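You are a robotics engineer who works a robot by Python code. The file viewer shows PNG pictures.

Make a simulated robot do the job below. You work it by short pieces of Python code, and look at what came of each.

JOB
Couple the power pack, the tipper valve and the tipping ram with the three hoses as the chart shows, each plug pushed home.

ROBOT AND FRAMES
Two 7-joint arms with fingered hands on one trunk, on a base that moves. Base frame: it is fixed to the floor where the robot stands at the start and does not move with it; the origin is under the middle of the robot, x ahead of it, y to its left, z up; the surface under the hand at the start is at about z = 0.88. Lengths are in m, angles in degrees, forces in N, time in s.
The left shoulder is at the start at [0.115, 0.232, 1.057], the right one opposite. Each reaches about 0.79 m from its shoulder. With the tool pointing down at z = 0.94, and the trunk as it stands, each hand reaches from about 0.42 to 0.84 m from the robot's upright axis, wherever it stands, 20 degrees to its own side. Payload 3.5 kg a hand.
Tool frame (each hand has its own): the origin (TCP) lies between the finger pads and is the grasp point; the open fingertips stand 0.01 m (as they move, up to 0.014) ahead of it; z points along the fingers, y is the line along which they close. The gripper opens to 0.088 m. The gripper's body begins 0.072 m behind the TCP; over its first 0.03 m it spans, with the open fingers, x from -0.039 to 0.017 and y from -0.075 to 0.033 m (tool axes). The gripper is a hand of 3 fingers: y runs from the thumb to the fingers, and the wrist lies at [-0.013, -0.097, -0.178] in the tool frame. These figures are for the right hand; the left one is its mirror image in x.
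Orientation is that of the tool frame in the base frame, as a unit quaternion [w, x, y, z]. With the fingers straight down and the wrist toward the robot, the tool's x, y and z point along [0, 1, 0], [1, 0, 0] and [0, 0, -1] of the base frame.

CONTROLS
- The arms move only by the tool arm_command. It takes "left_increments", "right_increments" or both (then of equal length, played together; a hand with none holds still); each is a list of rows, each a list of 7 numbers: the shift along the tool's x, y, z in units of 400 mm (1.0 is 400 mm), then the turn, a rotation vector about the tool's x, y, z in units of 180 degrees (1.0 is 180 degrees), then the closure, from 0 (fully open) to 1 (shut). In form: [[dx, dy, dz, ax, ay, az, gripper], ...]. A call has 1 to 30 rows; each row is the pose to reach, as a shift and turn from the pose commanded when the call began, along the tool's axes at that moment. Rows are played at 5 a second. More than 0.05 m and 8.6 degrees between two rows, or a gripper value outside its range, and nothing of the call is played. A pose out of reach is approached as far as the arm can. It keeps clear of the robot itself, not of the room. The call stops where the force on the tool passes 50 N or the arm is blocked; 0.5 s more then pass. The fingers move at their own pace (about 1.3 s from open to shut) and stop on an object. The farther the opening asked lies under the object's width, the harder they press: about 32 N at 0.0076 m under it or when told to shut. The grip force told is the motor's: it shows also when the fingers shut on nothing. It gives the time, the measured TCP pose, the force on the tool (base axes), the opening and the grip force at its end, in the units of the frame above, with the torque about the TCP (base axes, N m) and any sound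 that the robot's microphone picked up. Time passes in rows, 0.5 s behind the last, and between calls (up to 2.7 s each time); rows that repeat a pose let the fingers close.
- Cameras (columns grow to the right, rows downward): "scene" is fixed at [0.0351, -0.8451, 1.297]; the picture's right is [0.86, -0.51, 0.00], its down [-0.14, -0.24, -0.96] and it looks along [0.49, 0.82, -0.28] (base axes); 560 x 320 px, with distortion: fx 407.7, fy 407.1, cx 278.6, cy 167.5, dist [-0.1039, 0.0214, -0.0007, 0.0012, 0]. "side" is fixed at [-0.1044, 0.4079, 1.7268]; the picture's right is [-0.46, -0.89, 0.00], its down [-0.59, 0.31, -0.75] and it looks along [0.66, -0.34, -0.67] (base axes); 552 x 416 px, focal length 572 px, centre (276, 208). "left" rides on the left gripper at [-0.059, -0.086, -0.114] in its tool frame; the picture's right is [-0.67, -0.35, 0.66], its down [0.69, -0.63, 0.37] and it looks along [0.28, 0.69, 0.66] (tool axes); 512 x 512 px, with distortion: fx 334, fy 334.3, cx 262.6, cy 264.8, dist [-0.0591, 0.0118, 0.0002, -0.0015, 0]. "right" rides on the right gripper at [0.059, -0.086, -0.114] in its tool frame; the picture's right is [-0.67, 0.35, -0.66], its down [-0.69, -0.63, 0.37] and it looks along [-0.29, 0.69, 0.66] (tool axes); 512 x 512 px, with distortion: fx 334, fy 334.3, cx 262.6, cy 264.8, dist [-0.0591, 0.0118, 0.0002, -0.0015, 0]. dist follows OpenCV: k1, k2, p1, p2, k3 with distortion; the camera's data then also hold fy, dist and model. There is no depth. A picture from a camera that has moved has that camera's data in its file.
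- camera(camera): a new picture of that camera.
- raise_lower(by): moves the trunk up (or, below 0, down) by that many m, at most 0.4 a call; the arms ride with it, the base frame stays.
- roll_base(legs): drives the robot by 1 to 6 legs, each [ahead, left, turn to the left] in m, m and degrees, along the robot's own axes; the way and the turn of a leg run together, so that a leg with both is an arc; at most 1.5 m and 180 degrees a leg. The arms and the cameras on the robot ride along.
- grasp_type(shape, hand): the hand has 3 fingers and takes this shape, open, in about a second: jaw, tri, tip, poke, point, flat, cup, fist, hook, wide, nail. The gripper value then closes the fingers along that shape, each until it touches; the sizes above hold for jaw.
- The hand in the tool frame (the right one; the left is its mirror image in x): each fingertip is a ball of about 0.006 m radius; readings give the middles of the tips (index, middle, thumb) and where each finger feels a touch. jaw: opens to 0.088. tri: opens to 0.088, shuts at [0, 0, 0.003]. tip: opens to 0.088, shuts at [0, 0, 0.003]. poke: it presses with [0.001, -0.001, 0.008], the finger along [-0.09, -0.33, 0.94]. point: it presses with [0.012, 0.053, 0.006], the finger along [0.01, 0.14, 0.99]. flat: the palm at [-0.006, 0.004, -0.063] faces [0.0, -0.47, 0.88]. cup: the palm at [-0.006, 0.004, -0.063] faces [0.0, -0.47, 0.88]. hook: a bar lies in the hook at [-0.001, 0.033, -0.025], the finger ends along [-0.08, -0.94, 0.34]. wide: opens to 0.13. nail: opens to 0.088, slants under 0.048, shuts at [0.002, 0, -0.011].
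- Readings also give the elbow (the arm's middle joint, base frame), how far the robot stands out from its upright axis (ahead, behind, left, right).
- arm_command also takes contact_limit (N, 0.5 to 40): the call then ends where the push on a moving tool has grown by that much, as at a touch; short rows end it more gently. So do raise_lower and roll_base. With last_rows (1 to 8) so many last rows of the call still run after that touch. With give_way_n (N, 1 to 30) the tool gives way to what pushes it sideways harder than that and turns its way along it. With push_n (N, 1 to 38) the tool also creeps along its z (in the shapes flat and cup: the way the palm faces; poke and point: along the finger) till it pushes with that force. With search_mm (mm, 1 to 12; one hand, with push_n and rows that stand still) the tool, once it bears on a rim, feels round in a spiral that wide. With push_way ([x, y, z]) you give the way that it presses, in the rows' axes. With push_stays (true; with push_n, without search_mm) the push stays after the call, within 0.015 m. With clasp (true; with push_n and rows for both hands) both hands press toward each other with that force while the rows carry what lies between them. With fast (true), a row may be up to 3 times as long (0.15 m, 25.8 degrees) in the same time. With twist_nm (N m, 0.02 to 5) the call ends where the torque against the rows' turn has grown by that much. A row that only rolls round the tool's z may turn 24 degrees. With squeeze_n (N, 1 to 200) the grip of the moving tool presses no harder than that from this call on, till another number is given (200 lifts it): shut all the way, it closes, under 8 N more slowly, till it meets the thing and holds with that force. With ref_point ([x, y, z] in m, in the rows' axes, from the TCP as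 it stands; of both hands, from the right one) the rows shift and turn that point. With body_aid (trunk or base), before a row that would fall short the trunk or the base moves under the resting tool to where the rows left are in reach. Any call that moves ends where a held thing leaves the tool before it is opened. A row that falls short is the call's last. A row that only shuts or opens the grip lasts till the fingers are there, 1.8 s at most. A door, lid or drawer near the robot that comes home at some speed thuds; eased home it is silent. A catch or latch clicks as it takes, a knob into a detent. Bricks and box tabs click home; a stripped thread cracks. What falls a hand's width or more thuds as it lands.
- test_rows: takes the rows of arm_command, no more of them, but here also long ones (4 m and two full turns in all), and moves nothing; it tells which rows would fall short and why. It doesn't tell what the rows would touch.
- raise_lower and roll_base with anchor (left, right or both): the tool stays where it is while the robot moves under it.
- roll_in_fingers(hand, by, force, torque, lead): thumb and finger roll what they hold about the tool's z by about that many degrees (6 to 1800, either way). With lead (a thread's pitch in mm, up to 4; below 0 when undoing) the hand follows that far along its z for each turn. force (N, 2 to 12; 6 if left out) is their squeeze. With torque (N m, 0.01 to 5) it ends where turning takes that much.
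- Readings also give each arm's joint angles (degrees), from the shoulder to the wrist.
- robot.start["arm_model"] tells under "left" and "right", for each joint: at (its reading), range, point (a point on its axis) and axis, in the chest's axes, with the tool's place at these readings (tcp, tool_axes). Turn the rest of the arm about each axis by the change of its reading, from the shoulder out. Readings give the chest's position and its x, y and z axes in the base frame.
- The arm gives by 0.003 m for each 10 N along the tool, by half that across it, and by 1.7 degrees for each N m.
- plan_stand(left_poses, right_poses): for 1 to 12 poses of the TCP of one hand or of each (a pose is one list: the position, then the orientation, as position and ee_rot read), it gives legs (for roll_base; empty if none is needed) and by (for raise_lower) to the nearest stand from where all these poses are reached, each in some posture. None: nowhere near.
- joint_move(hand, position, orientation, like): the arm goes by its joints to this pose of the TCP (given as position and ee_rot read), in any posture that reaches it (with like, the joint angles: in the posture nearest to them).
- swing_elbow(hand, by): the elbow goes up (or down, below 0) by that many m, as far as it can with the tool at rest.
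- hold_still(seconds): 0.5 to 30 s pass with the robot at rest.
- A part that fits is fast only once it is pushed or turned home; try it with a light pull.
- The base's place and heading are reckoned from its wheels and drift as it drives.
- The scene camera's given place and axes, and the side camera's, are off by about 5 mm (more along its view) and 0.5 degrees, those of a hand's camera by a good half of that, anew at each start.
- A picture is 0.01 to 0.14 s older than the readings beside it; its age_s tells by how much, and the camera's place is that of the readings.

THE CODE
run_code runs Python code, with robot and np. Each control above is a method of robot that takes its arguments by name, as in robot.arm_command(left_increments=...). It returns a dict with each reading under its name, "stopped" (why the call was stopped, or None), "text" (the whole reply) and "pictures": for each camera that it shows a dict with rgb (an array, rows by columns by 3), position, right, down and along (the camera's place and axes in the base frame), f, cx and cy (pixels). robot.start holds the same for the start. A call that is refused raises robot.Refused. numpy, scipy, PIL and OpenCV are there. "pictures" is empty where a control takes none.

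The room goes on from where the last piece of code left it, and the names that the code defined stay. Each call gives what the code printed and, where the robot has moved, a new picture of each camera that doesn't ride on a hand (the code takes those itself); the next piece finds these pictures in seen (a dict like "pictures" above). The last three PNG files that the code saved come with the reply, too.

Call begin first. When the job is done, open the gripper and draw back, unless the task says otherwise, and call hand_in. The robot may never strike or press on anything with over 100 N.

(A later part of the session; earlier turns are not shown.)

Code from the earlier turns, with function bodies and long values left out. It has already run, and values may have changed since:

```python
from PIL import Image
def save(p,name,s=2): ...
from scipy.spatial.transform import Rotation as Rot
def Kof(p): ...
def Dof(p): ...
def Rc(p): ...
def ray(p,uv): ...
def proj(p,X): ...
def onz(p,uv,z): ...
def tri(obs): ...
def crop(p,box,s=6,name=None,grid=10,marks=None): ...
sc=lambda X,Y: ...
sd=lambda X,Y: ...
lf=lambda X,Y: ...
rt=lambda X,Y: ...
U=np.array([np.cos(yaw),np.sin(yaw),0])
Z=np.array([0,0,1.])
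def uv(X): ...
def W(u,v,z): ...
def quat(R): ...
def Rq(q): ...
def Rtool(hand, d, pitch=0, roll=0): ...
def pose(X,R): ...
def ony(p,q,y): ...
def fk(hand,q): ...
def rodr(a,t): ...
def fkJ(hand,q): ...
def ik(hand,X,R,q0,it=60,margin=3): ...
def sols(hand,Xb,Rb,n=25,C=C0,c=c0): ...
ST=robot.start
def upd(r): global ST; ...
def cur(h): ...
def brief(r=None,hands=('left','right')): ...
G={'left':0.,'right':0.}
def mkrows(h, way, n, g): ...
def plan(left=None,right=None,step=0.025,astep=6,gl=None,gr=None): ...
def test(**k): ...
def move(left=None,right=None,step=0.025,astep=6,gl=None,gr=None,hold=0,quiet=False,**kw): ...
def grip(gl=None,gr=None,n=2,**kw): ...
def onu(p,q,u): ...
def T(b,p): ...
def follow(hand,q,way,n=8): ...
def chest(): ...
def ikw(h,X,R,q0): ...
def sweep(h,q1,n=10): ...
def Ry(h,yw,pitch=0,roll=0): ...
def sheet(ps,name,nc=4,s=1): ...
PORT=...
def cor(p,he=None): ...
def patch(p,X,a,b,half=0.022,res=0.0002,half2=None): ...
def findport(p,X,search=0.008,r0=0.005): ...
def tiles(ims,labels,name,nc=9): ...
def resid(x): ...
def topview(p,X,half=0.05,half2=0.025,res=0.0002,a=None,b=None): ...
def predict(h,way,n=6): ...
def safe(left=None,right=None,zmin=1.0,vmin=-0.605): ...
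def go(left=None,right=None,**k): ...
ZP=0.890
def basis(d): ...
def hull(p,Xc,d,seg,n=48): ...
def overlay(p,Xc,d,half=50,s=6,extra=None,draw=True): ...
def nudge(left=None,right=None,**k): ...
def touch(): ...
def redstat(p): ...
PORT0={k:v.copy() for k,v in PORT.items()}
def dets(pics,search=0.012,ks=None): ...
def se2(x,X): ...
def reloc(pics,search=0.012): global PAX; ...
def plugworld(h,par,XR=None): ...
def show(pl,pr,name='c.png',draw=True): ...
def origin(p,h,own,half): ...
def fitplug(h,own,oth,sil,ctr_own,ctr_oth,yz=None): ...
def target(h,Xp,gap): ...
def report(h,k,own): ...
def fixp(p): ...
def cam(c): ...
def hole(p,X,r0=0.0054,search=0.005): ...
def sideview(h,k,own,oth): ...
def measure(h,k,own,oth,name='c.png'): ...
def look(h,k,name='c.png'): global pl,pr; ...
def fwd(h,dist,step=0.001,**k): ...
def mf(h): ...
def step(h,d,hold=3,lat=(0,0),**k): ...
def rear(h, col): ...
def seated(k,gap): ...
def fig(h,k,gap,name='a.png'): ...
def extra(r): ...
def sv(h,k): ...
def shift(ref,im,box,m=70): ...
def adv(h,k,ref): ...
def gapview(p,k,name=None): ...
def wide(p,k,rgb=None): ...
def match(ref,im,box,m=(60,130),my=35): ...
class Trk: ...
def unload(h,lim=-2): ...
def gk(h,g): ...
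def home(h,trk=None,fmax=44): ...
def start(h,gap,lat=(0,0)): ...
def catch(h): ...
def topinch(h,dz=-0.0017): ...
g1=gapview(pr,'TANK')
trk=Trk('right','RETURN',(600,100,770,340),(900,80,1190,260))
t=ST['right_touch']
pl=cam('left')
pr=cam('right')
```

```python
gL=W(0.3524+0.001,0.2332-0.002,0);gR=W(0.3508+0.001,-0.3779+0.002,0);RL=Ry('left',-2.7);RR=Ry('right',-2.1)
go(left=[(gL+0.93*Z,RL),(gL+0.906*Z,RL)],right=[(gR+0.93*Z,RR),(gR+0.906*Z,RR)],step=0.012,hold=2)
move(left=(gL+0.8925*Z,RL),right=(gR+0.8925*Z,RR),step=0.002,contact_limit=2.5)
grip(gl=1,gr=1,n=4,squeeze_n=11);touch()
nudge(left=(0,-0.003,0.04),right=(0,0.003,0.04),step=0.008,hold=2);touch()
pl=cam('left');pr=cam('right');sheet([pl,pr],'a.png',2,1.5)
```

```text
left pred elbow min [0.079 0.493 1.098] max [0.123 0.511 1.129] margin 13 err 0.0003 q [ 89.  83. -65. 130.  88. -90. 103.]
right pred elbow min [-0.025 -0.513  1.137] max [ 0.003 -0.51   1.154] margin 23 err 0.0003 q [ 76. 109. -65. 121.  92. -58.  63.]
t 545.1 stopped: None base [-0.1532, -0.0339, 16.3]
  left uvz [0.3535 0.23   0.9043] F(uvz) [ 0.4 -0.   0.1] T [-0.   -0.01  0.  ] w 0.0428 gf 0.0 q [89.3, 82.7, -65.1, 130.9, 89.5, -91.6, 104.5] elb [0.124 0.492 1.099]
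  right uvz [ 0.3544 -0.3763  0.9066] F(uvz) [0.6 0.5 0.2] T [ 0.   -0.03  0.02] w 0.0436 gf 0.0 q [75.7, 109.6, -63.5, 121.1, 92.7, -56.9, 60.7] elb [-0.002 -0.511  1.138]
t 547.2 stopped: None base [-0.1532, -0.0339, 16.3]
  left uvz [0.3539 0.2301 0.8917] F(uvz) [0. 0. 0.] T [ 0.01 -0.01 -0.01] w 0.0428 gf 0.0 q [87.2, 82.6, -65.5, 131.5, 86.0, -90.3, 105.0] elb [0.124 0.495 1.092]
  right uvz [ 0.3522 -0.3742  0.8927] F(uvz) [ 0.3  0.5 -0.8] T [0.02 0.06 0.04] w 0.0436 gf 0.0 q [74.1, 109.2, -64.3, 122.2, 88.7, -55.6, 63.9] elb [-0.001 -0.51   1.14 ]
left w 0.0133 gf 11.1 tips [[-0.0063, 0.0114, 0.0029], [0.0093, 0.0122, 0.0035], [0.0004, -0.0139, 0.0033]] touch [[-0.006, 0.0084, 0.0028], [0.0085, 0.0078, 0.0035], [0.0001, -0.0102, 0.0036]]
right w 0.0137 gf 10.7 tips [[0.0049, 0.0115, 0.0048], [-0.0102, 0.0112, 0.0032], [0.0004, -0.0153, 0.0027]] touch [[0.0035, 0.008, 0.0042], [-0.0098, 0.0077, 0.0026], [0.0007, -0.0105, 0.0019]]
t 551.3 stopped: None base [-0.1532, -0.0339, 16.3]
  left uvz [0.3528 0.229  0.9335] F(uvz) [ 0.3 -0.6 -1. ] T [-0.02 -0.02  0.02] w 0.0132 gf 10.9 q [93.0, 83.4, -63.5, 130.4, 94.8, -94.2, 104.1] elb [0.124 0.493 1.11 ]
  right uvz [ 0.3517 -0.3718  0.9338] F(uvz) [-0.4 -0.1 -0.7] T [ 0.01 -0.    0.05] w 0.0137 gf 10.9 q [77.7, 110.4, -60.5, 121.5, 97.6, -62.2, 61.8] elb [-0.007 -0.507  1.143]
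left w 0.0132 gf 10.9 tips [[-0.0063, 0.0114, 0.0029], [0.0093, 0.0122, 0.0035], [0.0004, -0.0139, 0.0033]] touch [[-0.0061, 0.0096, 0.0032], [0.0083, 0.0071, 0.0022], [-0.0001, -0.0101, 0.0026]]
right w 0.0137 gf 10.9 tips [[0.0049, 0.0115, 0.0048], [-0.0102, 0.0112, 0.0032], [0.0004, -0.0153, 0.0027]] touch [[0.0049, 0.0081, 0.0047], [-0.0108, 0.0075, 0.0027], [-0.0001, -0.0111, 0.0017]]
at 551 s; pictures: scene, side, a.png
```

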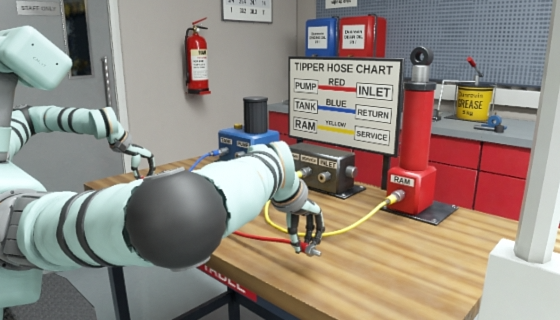

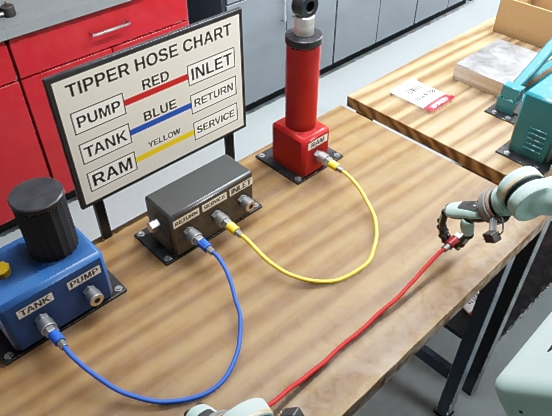

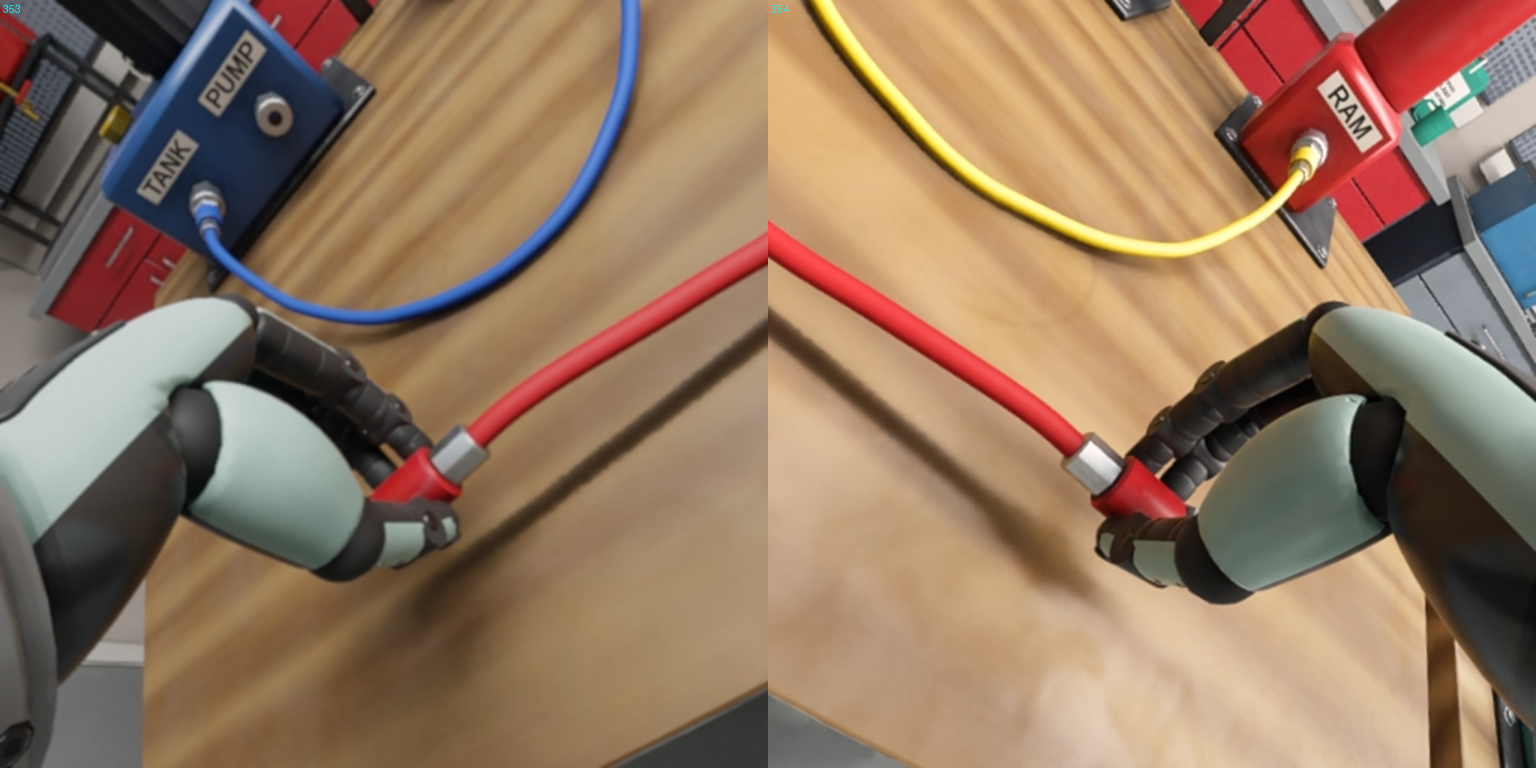

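```python
go(left=[(W(0.355,0.23,1.0),Ry('left',0)),(W(0.36,0.30,1.06),Ry('left',20))],right=[(W(0.355,-0.37,1.0),Ry('right',0)),(W(0.36,-0.25,1.06),Ry('right',20))],step=0.015,astep=4,hold=2);touch()
b=ST['robot x, y, heading'];du=0.045-np.array([b[0],b[1],0])@U;print(du)
r=upd(robot.roll_base(legs=[[float(du),0,0]]));brief()
wl=[(W(0.57,0.25,1.10),Ry('left',38)),(W(0.58,0.208,1.11),Ry('left',48))]
wr=[(W(0.57,-0.20,1.10),Ry('right',38)),(W(0.58,-0.152,1.11),Ry('right',48))]
go(left=wl,right=wr,step=0.012,astep=4,hold=2);touch()
wl=[(W(0.605,0.208,1.05),Ry('left',55)),(W(0.62,0.208,1.0),Ry('left',68)),(W(0.625,0.208,0.945),Ry('left',90))]
wr=[(W(0.605,-0.152,1.05),Ry('right',55)),(W(0.62,-0.152,1.0),Ry('right',68)),(W(0.625,-0.152,0.945),Ry('right',90))]
safe(wl+[(W(0.67,0.208,0.943),Ry('left',90,-6))],wr+[(W(0.67,-0.152,0.943),Ry('right',90,-6))])
```

```text
left pred elbow min [0.062 0.489 1.114] max [0.121 0.514 1.142] margin 14 err 0.0003 q [ 95.  97. -51. 112. 124. -87.  50.]
right pred elbow min [-0.001 -0.511  1.138] max [ 0.085 -0.487  1.146] margin 24 err 0.0 q [ 97.  92. -50. 114. 122. -91.  57.]
t 554.8 stopped: None base [-0.1532, -0.0339, 16.3]
  left uvz [0.36   0.2989 1.0603] F(uvz) [ 0.4  0.1 -0.7] T [-0.01  0.    0.03] w 0.0132 gf 10.9 q [95.8, 96.5, -49.9, 112.3, 124.9, -88.4, 51.0] elb [0.062 0.516 1.14 ]
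  right uvz [ 0.3584 -0.2506  1.059 ] F(uvz) [ 0.1  0.4 -0.6] T [-0.01 -0.01  0.01] w 0.0136 gf 10.4 q [100.0, 93.4, -53.1, 114.3, 122.9, -89.3, 57.0] elb [ 0.079 -0.487  1.144]
left w 0.0132 gf 10.9 tips [[-0.0063, 0.0114, 0.0029], [0.0093, 0.0122, 0.0035], [0.0004, -0.0139, 0.0033]] touch [[-0.0062, 0.0087, 0.0027], [0.0083, 0.0082, 0.0024], [0.0003, -0.0116, 0.0028]]
right w 0.0136 gf 10.4 tips [[0.0049, 0.0115, 0.0048], [-0.0102, 0.0112, 0.0032], [-0.0001, -0.0147, 0.0022]] touch [[0.0051, 0.0071, 0.0045], [-0.0095, 0.0074, 0.0027], [-0.0003, -0.0111, 0.0023]]
0.20155677216301332
t 557.1 stopped: None base [0.0415, 0.0226, 16.2]
  left uvz [0.5629 0.2978 1.0608] F(uvz) [-0.7 -1.  -1.1] T [ 0.05 -0.    0.  ] w 0.0128 gf 10.9 q [95.8, 96.5, -49.9, 112.4, 124.9, -88.5, 51.1] elb [0.265 0.515 1.143]
  right uvz [ 0.5615 -0.2514  1.0585] F(uvz) [ 0.6  0.6 -1. ] T [-0.02 -0.01 -0.02] w 0.0125 gf 11.0 q [100.0, 93.5, -53.1, 114.4, 122.9, -89.3, 57.0] elb [ 0.277 -0.491  1.144]
left pred elbow min [0.274 0.465 1.141] max [0.35  0.511 1.142] margin 26 err 0.0002 q [104.  78. -48.  98. 138. -98.  33.]
right pred elbow min [ 0.291 -0.485  1.143] max [ 0.367 -0.428  1.148] margin 29 err 0.0003 q [108.  73. -51.  98. 135. -97.  38.]
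t 560.1 stopped: None base [0.0413, 0.0226, 16.2]
  left uvz [0.5802 0.2074 1.1088] F(uvz) [ 0.6 -1.  -1.1] T [ 0.06 -0.06 -0.01] w 0.0128 gf 11.0 q [104.6, 77.7, -47.6, 97.8, 137.8, -98.8, 34.4] elb [0.347 0.464 1.146]
  right uvz [ 0.5815 -0.1506  1.1115] F(uvz) [ 0.4 -0.3 -1.1] T [ 0.03 -0.02 -0.01] w 0.0121 gf 11.1 q [108.2, 73.4, -50.5, 98.4, 135.2, -97.4, 38.4] elb [ 0.367 -0.43   1.151]
left w 0.0128 gf 11.0 tips [[-0.0063, 0.0114, 0.0029], [0.0082, 0.0122, 0.003], [0.0004, -0.0139, 0.0033]] touch [[-0.006, 0.0082, 0.0031], [0.0087, 0.0081, 0.0027], [0.0002, -0.0111, 0.0024]]
right w 0.0121 gf 11.1 tips [[0.0049, 0.0115, 0.0048], [-0.0091, 0.0125, 0.0032], [0.0006, -0.0148, 0.0037]] touch [[0.005, 0.0076, 0.0043], [-0.0091, 0.0077, 0.0032], [-0.0006, -0.0112, 0.0029]]
left pred elbow min [0.353 0.382 1.039] max [0.433 0.466 1.135] margin 13 err 0.0003 q [  91.   52.  -48.   56.  151. -115.  -22.]
right pred elbow min [ 0.371 -0.429  1.038] max [ 0.44  -0.347  1.142] margin 16 err 0.0003 q [  93.   48.  -49.   58.  148. -111.  -20.]
at 560 s; pictures: scene, side
```

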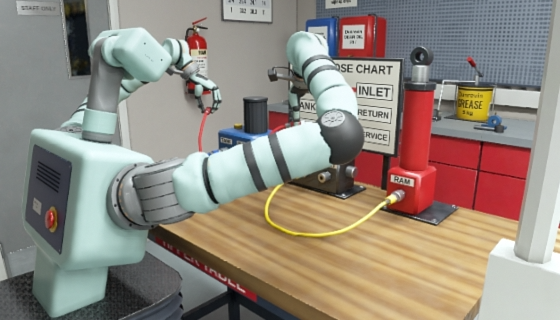

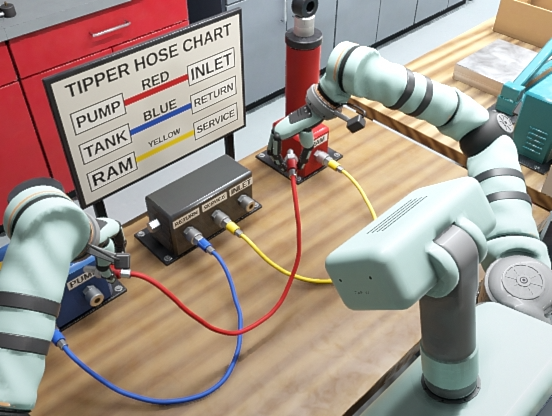

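```python
wl=[(W(0.60,0.208,1.05),Ry('left',55)),(W(0.615,0.208,1.0),Ry('left',70)),(W(0.62,0.208,0.97),Ry('left',88)),(W(0.625,0.208,0.945),Ry('left',90))]
wr=[(W(0.60,-0.153,1.05),Ry('right',55)),(W(0.615,-0.153,1.0),Ry('right',70)),(W(0.62,-0.153,0.97),Ry('right',88)),(W(0.625,-0.153,0.945),Ry('right',90))]
go(left=wl,right=wr,step=0.01,astep=4,hold=3);touch()
pl=cam('left');pr=cam('right');sheet([pl,pr],'a.png',2,1.5)
for k in PORT0: PORT0[k][2]=0.9418 if k not in('TANK','PUMP') else 0.9412
reloc([pl,pr],0.010)
PAR={'left':np.array([3,-1.2,0.8,-1,-3.]),'right':np.array([2,-1.,2.2,-1,-3.])}
show(pl,pr,'b.png',False);show(pl,pr,'c.png')
```

```text
left pred elbow min [0.352 0.436 1.039] max [0.396 0.468 1.135] margin 18 err 0.0003 q [  83.   62.  -43.   81.  145. -103.  -20.]
right pred elbow min [ 0.371 -0.432  1.038] max [ 0.409 -0.401  1.142] margin 21 err 0.0003 q [  85.   58.  -45.   82.  142. -100.  -17.]
t 564.9 stopped: None base [0.0413, 0.0226, 16.2]
  left uvz [0.6255 0.2094 0.9458] F(uvz) [ 0.3  0.6 -0.8] T [-0.04 -0.02 -0.02] w 0.0119 gf 10.8 q [82.7, 62.5, -42.2, 81.9, 144.7, -103.4, -18.7] elb [0.397 0.438 1.041]
  right uvz [ 0.6251 -0.1552  0.944 ] F(uvz) [ 1.  -0.4 -0.8] T [-0.01  0.    0.02] w 0.0121 gf 10.9 q [84.6, 59.4, -44.1, 83.4, 141.5, -100.1, -16.4] elb [ 0.405 -0.404  1.041]
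left w 0.0119 gf 10.8 tips [[-0.0049, 0.0125, 0.0029], [0.0091, 0.0123, 0.0044], [0.0004, -0.0139, 0.0033]] touch [[-0.0049, 0.0086, 0.0033], [0.0081, 0.0078, 0.004], [0.0005, -0.0112, 0.0032]]
right w 0.0121 gf 10.9 tips [[0.0049, 0.0115, 0.0048], [-0.0091, 0.0125, 0.0032], [0.0014, -0.0151, 0.003]] touch [[0.0052, 0.0085, 0.0044], [-0.009, 0.0081, 0.0034], [0.0012, -0.011, 0.0026]]
shift [0.0032 0.0029] deg 0.4009329628936237 [(355, 'PUM', 2.2), (356, 'INL', 1.6)]
{'TANK': array([0.6951, 0.298 , 0.9412]), 'PUMP': array([0.6952, 0.208 , 0.9412]), 'RETURN': array([ 0.6947, -0.0122,  0.9418]), 'SERVICE': array([ 0.6954, -0.082 ,  0.9418]), 'INLET': array([ 0.6959, -0.1522,  0.9418]), 'RAM': array([ 0.6962, -0.382 ,  0.9418])}
at 565 s; pictures: scene, side, a.png, b.png, c.png
```

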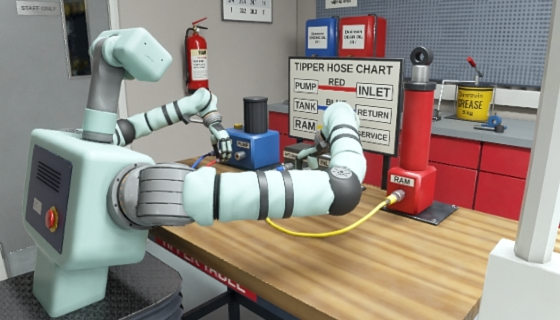

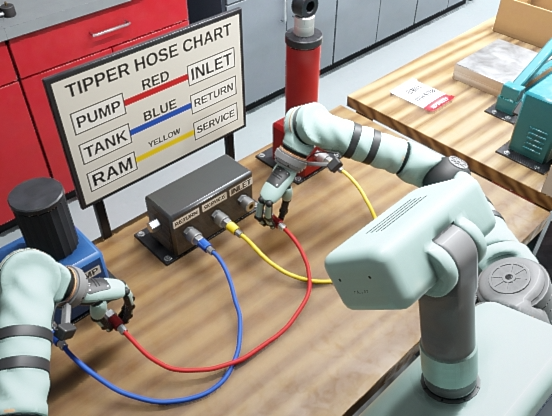

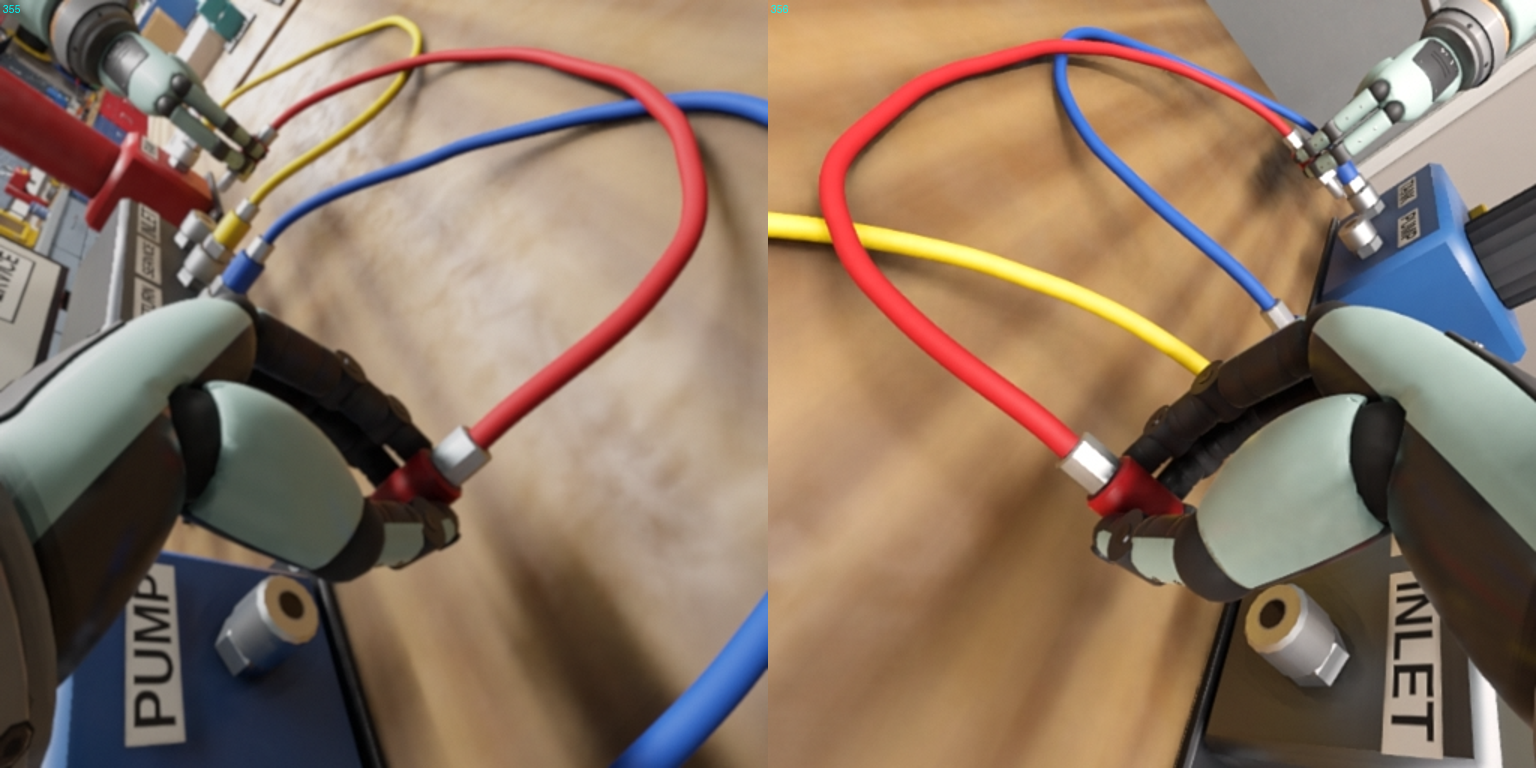

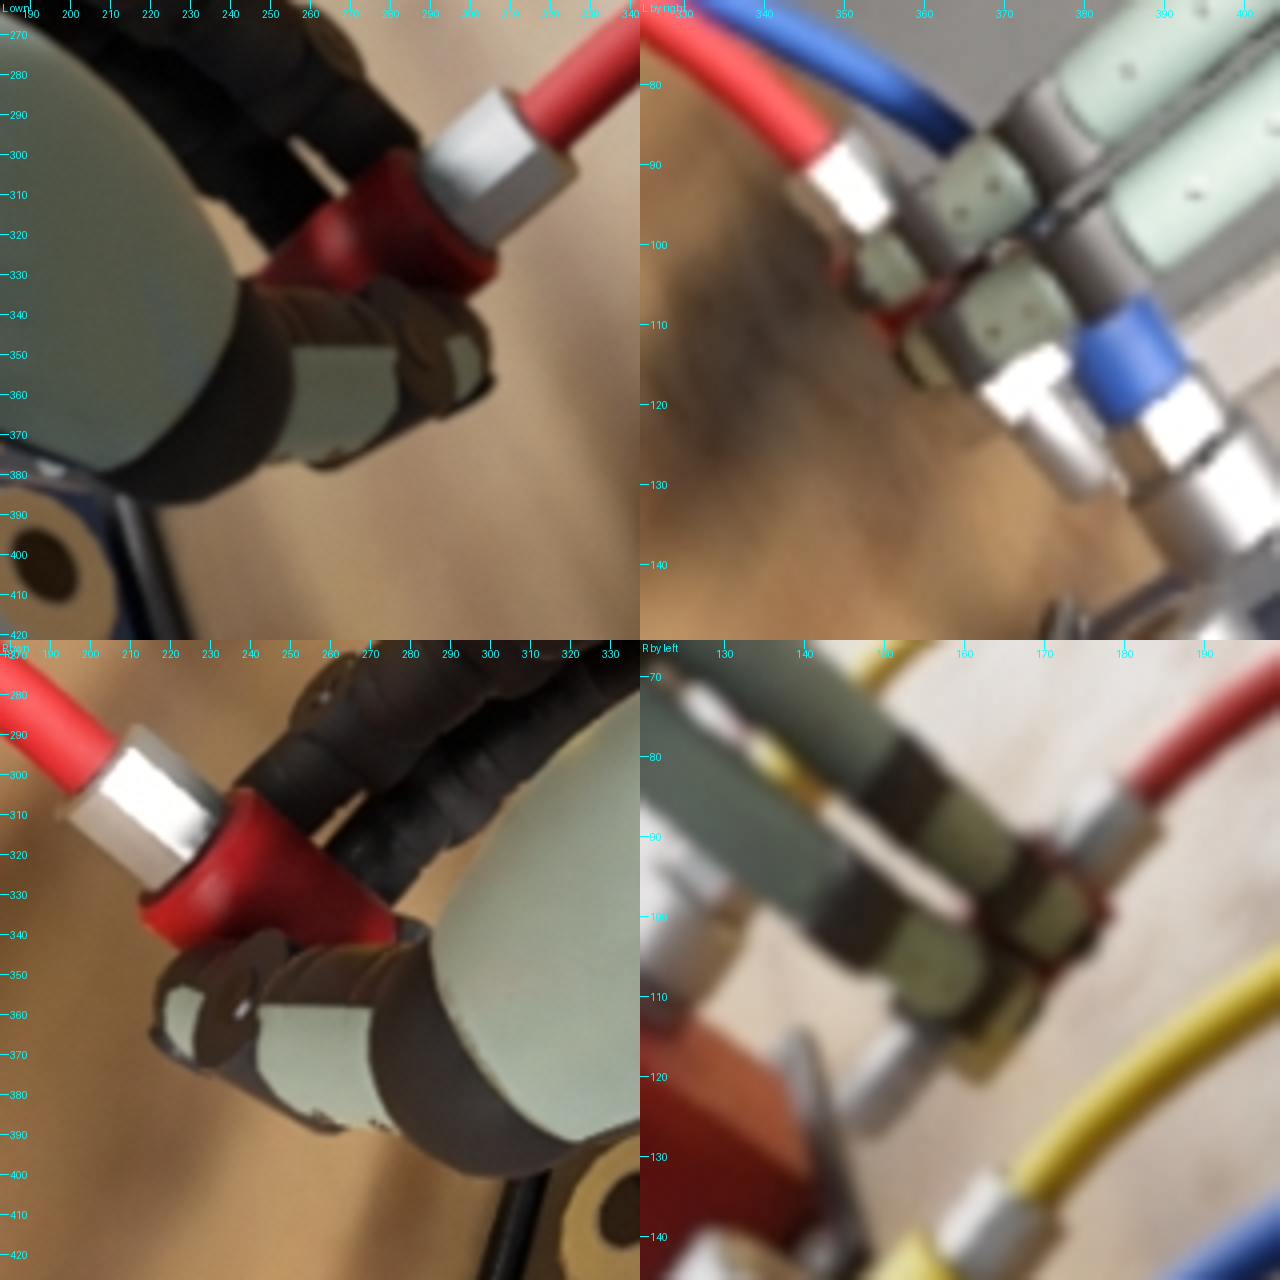

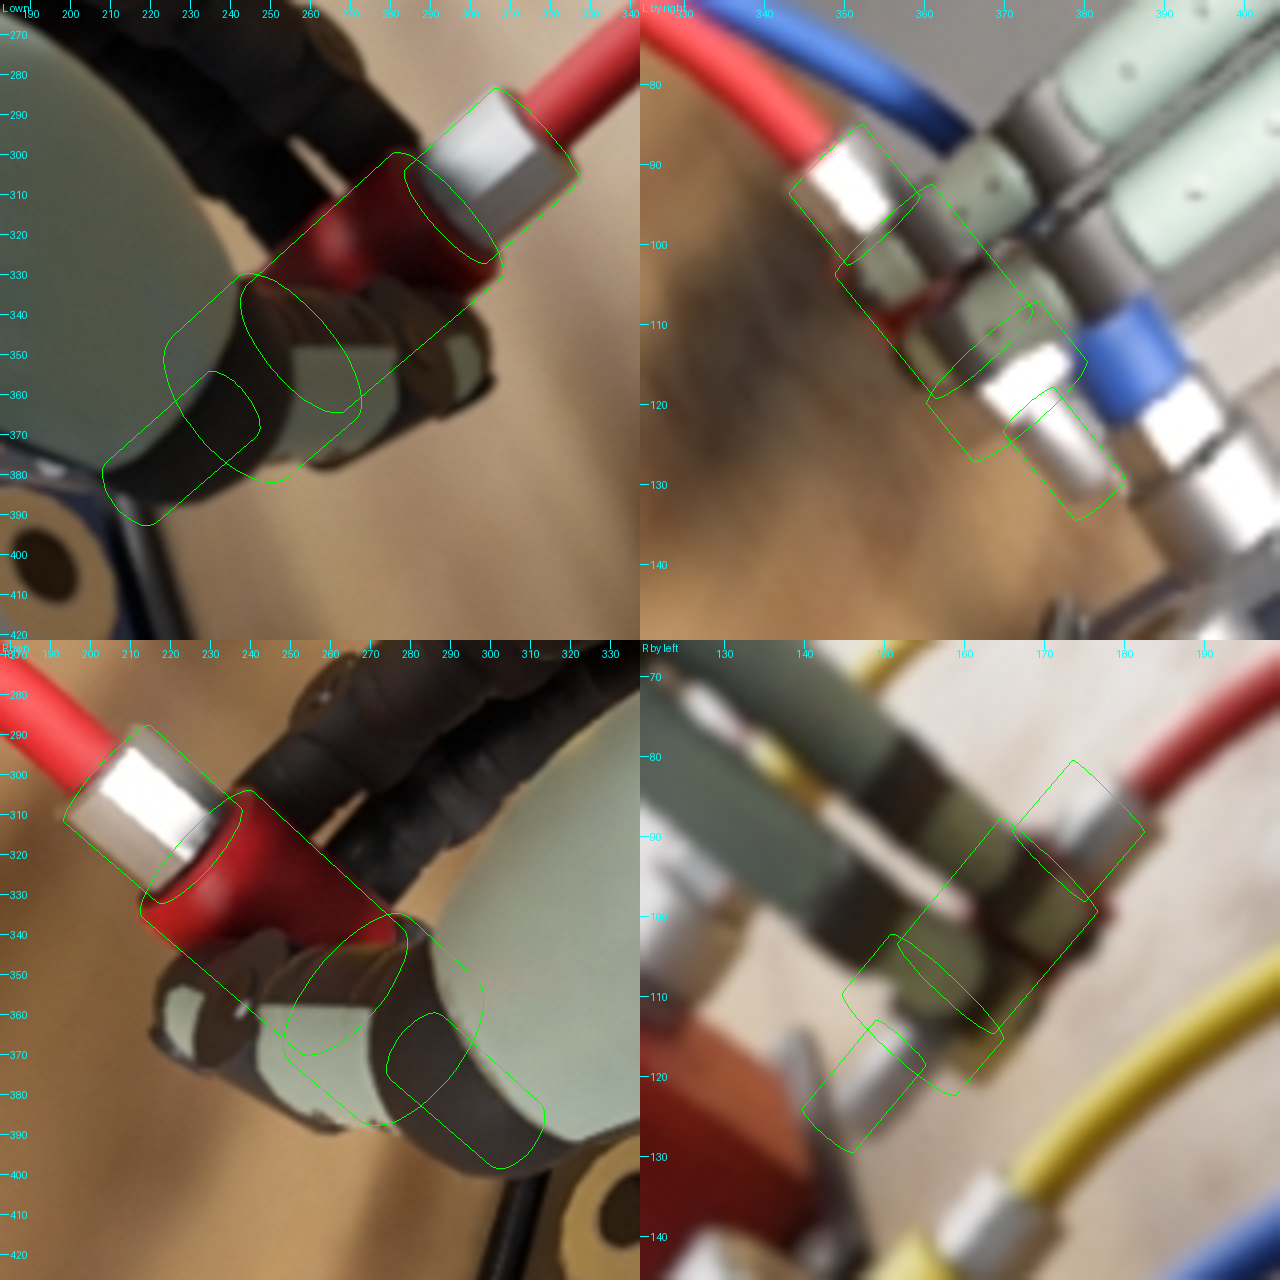

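```python
a=fitplug('left',pl,pr,[(383,157),(345,195),(262,268),(400,149),(497,272),(478,290)],[(-0.0258,(540,127))],[(-0.0258,(822,157)),(0.041,(1098,485)),(0.024,(1042,408))])
b=fitplug('right',pr,pl,[(262,803),(325,860),(388,907),(242,790),(143,915),(178,945)],[(-0.0258,(99,769))],[(-0.0258,(1135,805)),(0.041,(853,1120)),(0.024,(925,1035))])
PAR['left'],PAR['right']=a,b
PAX=Rot.from_rotvec([0,0,np.radians(-0.15)]).apply(U)
go(left=target('left',PORT['PUMP'],0.012),right=target('right',PORT['INLET'],0.012),step=0.004,hold=3)
pl=cam('left');pr=cam('right')
eL=measure('left','PUMP',pl,pr,'a.png');eR=measure('right','INLET',pr,pl,'b.png')
```

```text
left par [ 2.67 -0.54  0.86 -1.97 -4.    0.59 -0.36 -0.39] sd [0.34 0.46 0.64 0.72 0.48 0.44 0.64 0.22] res [-0.7  0.8 -0.5  0.5  0.5 -0.2 -0.8  0.4  1.   0.8  1.3  0.2 -2.5 -0.9
  1.2 -2.1  0.5 -0.3 -0.6]
right par [ 1.68 -0.3   2.73 -0.24 -5.11  2.62 -0.28 -0.51] sd [0.34 0.46 0.65 0.7  0.48 0.44 0.65 0.23] res [-0.1  1.4 -1.8  0.8  0.6 -0.4  0.4  1.2  1.2 -1.5 -0.9 -0.1 -1.1  1.6
  1.3 -0.4  2.2 -0.2 -0.7]
left pred elbow min [0.399 0.414 1.038] max [0.413 0.433 1.041] margin 14 err 0.0002 q [  86.   58.  -45.   71.  150. -111.  -20.]
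right pred elbow min [ 0.41  -0.399  1.037] max [ 0.424 -0.378  1.043] margin 17 err 0.0002 q [  89.   54.  -47.   71.  147. -107.  -16.]
t 566.4 stopped: None base [0.0413, 0.0226, 16.2]
  left uvz [0.6381 0.2078 0.9424] F(uvz) [-0.   0.3 -1.5] T [ 0.02 -0.02 -0.01] w 0.0119 gf 11.0 q [86.6, 57.9, -45.4, 71.8, 150.1, -110.6, -19.5] elb [0.412 0.418 1.043]
  right uvz [ 0.6394 -0.1497  0.9447] F(uvz) [-0.3 -0.   0.5] T [-0.   -0.01 -0.01] w 0.0121 gf 10.6 q [88.8, 54.8, -47.2, 72.5, 147.0, -106.5, -15.7] elb [ 0.42  -0.378  1.043]
left PUMP port-tip (u,v,z mm) [11.2 -0.8  0.2] per mm of gap [ 1.   -0.87 -1.21] dir [-0.2 -0.2]
right INLET port-tip (u,v,z mm) [12.2  0.9 -1.3] per mm of gap [ 1.    0.81 -1.19] dir [-0.1  0.2]
at 566 s; pictures: scene, side, a.png, b.png
```

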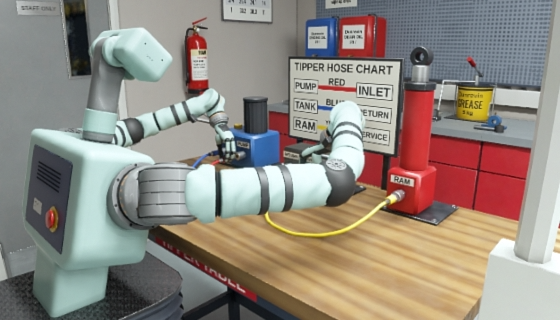

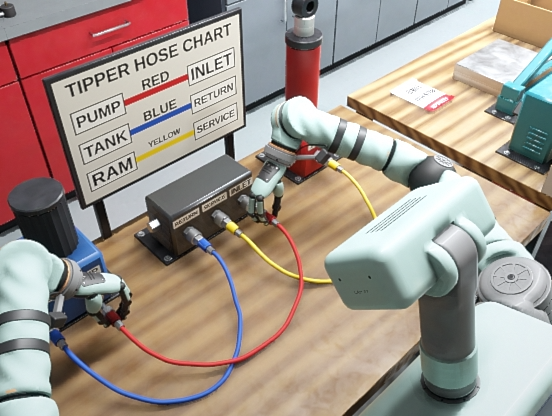

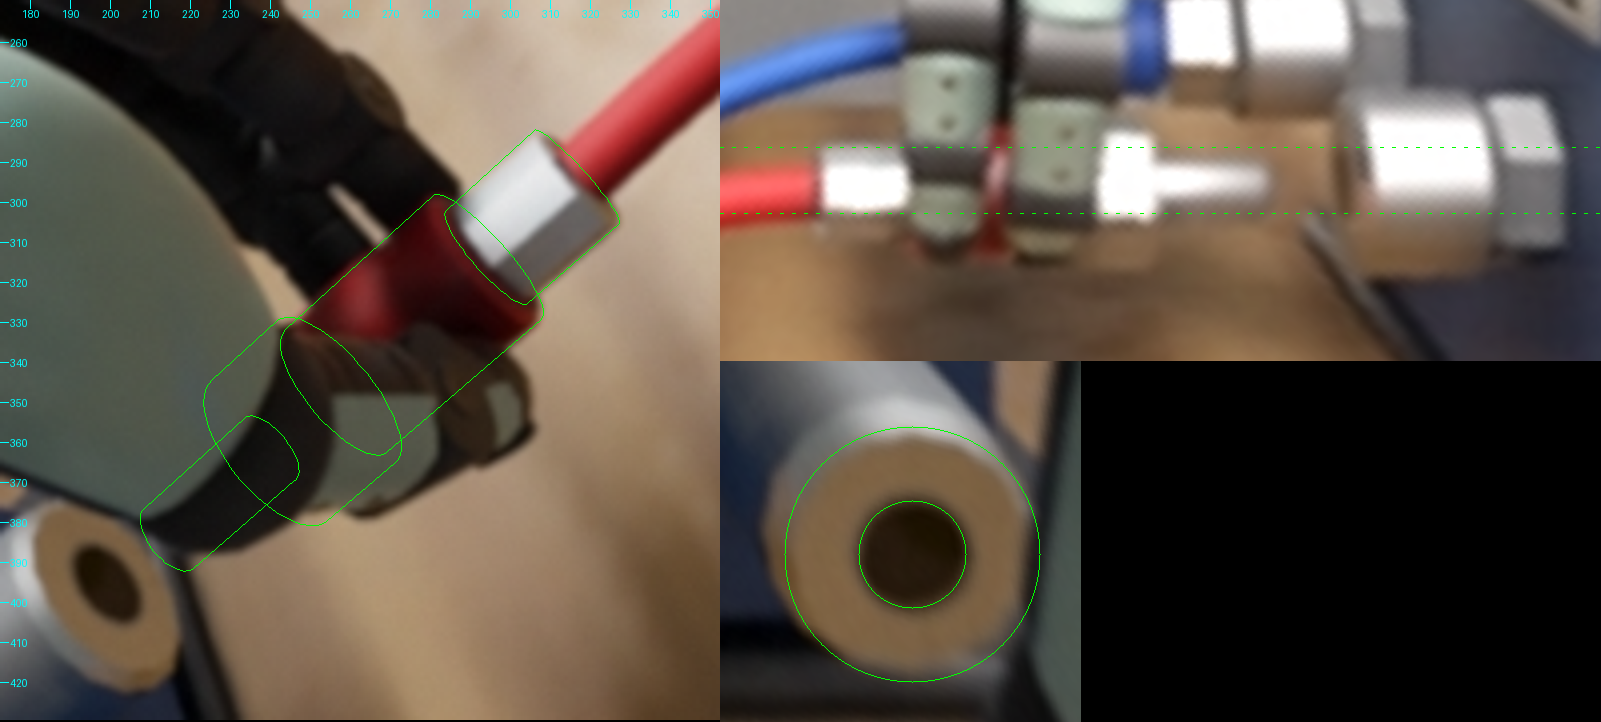

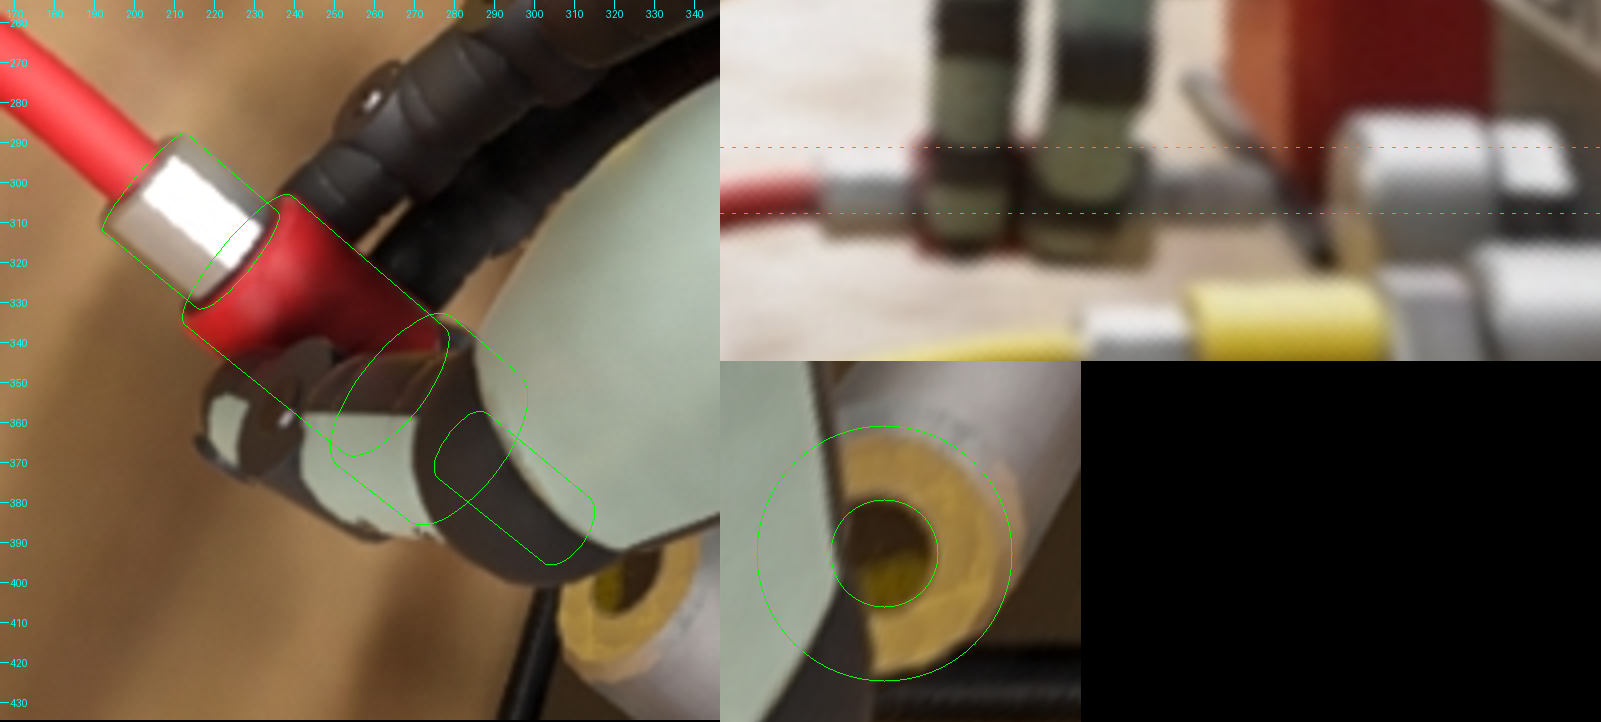

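```python
nudge(left=(0.003,-0.0008,0.0004),right=(0.003,0.001,-0.0011),step=0.002,hold=3)
dL=start('left',8.5)
dR=start('right',8.7)
pl=cam('left');pr=cam('right')
tiles([sideview('left','PUMP',pl,pr),sideview('right','INLET',pr,pl)],['L','R'],'a.png',1);touch()
```

```text
t 567.5 stopped: None base [0.0413, 0.0226, 16.2]
  left uvz [0.6431 0.207  0.943 ] F(uvz) [-0.2  0.2 -1.2] T [-0.01 -0.04  0.03] w 0.012 gf 10.9 q [87.1, 57.3, -45.5, 70.6, 150.0, -111.0, -19.7] elb [0.415 0.414 1.046]
  right uvz [ 0.6436 -0.1513  0.9436] F(uvz) [-0.5 -0.8 -0.6] T [ 0.02 -0.01 -0.03] w 0.0121 gf 10.5 q [88.9, 54.4, -47.3, 71.7, 146.9, -106.7, -16.1] elb [ 0.423 -0.377  1.046]
left -0.5 [ 0.1  0.1 -0.4]
left 0.5 [ 0.1 -0.5 -0.5]
left 1.5 [ 0.2  0.2 -0.9]
left 2.5 [-0.1  0.1 -0.7]
left 3.5 [-0.4 -0.4 -0.8]
left 4.5 [-1.9  0.1 -0.9]
left 5.5 [-2.2  0.1 -1. ]
left 6.5 [-3.9 -0.1 -0.9]
right -0.5 [ 0.1  0.1 -0.8]
right 0.5 [-0.2 -0.1 -0.8]
right 1.5 [ 0.  -0.  -0.6]
right 2.5 [ 0.5  0.2 -0.9]
right 3.5 [-0.3 -0.1 -0.9]
right 4.5 [-0.7  0.4 -0.6]
right 5.5 [-1.9  0.2 -0.9]
right 6.5 [-3.2  0.5 -0.6]
left w 0.0125 gf 10.6 tips [[-0.0049, 0.0125, 0.0029], [0.0096, 0.0127, 0.0044], [0.0003, -0.0141, 0.0026]] touch [[-0.0047, 0.0077, 0.0036], [0.0097, 0.0079, 0.0029], [0.0002, -0.0106, 0.0026]]
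right w 0.012 gf 11.2 tips [[0.0056, 0.011, 0.0037], [-0.0079, 0.0123, 0.0035], [0.0016, -0.015, 0.0025]] touch [[0.0051, 0.0083, 0.0038], [-0.0082, 0.0082, 0.0033], [0.0009, -0.0113, 0.0024]]
at 582 s; pictures: scene, side, a.png
```

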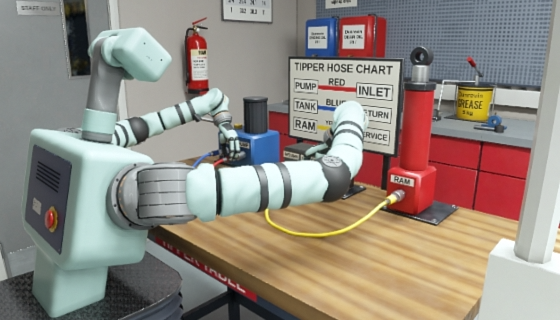

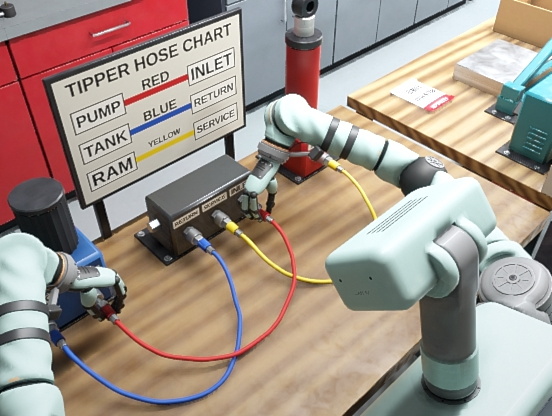

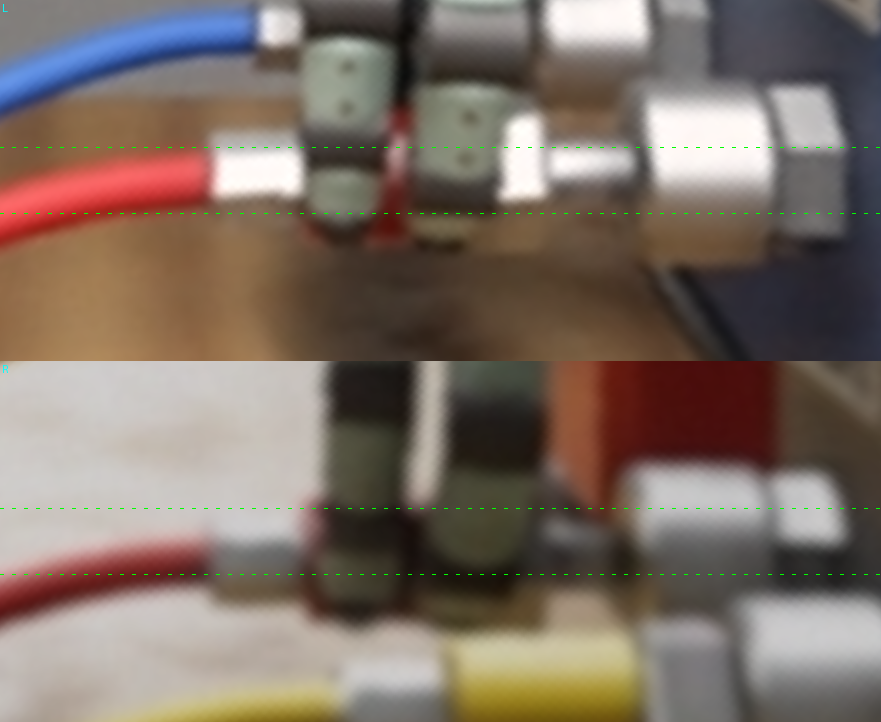

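```python
catch('left');unload('left')
catch('right');unload('right')
pl=cam('left');pr=cam('right');touch()
tiles([sideview('left','PUMP',pl,pr),sideview('right','INLET',pr,pl)],['L','R'],'a.png',1)
```

```text
left 0 [-4.4  2.  -0.6] [0.6568 0.2073 0.9428] [] (np.float64(-27.4), np.float64(-13.8))
left 1 [-5.7  1.3 -0.6] [0.657  0.2068 0.9428] [] (np.float64(-28.0), np.float64(-14.4))
left 2 [-7.7  0.6 -0.7] [0.6571 0.207  0.9432] [] (np.float64(-28.0), np.float64(-14.4))
left 3 [-9.9  0.5 -0.4] [0.6578 0.2073 0.9434] [] (np.float64(-28.4), np.float64(-14.8))
left 4 [-8.9  0.1 -0.8] [0.6617 0.2082 0.9426] [] (np.float64(-28.4), np.float64(-14.6))
left 5 [-7.1 -0.1 -0.4] [0.6608 0.2067 0.9426] [] (np.float64(-28.4), np.float64(-14.6))
left 6 [-7.7 -0.3 -1. ] [0.6631 0.2083 0.9431] [] (np.float64(-28.2), np.float64(-14.6))
left 7 [-7.1  0.2 -0.6] [0.663  0.2079 0.9442] [] (np.float64(-28.4), np.float64(-14.8))
left 8 [-9.8 -0.4 -0.5] [0.6643 0.2072 0.9442] [] (np.float64(-28.4), np.float64(-14.8))
left 9 [-10.8   0.1  -1.2] [0.6645 0.2071 0.944 ] [] (np.float64(-28.4), np.float64(-15.0))
left 10 [-12.2  -0.6  -0.6] [0.6648 0.207  0.9435] [] (np.float64(-28.6), np.float64(-15.2))
unloaded [-1.  -0.5 -1.2]
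right 0 [-4.7  0.9 -1. ] [ 0.658  -0.1502  0.9438] [] (np.float64(-27.6), np.float64(-14.0))
right 1 [-6.1  1.4 -0.6] [ 0.6585 -0.1489  0.9434] [] (np.float64(-27.8), np.float64(-14.4))
right 2 [-7.6  1.4 -0.9] [ 0.658  -0.1488  0.9432] [] (np.float64(-28.4), np.float64(-15.0))
right 3 [-9.5  1.3 -0.6] [ 0.6603 -0.1492  0.9435] [] (np.float64(-28.6), np.float64(-15.0))
right 4 [-10.8   0.4  -0.6] [ 0.6619 -0.1476  0.9431] [] (np.float64(-28.8), np.float64(-15.2))
right 5 [-7.5  0.7 -0.8] [ 0.6629 -0.1488  0.9423] [] (np.float64(-28.4), np.float64(-14.8))
right 6 [-7.6  0.2 -0.5] [ 0.6659 -0.1481  0.9419] [] (np.float64(-28.4), np.float64(-15.0))
right 7 [-7.9 -0.3 -0.4] [ 0.6659 -0.1481  0.9419] [] (np.float64(-28.4), np.float64(-15.0))
right 8 [-10.4  -0.8  -0.4] [ 0.6664 -0.1481  0.9415] [] (np.float64(-28.8), np.float64(-15.2))
right 9 [-12.3  -1.   -0.4] [ 0.6662 -0.1497  0.9427] [] (np.float64(-28.8), np.float64(-15.4))
unloaded [ 0.8 -1.4  0.2]
left w 0.0095 gf 32.0 tips [[-0.0054, 0.011, 0.0029], [0.0075, 0.0108, 0.0034], [-0.001, -0.0143, 0.0022]] touch [[-0.0055, 0.0089, 0.0035], [0.0085, 0.0082, 0.0019], [-0.0006, -0.0099, 0.0032]]
right w 0.0085 gf 31.8 tips [[0.0039, 0.0109, 0.0039], [-0.0081, 0.0107, 0.0031], [0.0, -0.0138, 0.0021]] touch [[0.0056, 0.0079, 0.0038], [-0.0081, 0.0084, 0.003], [-0.0001, -0.0106, 0.0023]]
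at 602 s; pictures: scene, side, a.png
```

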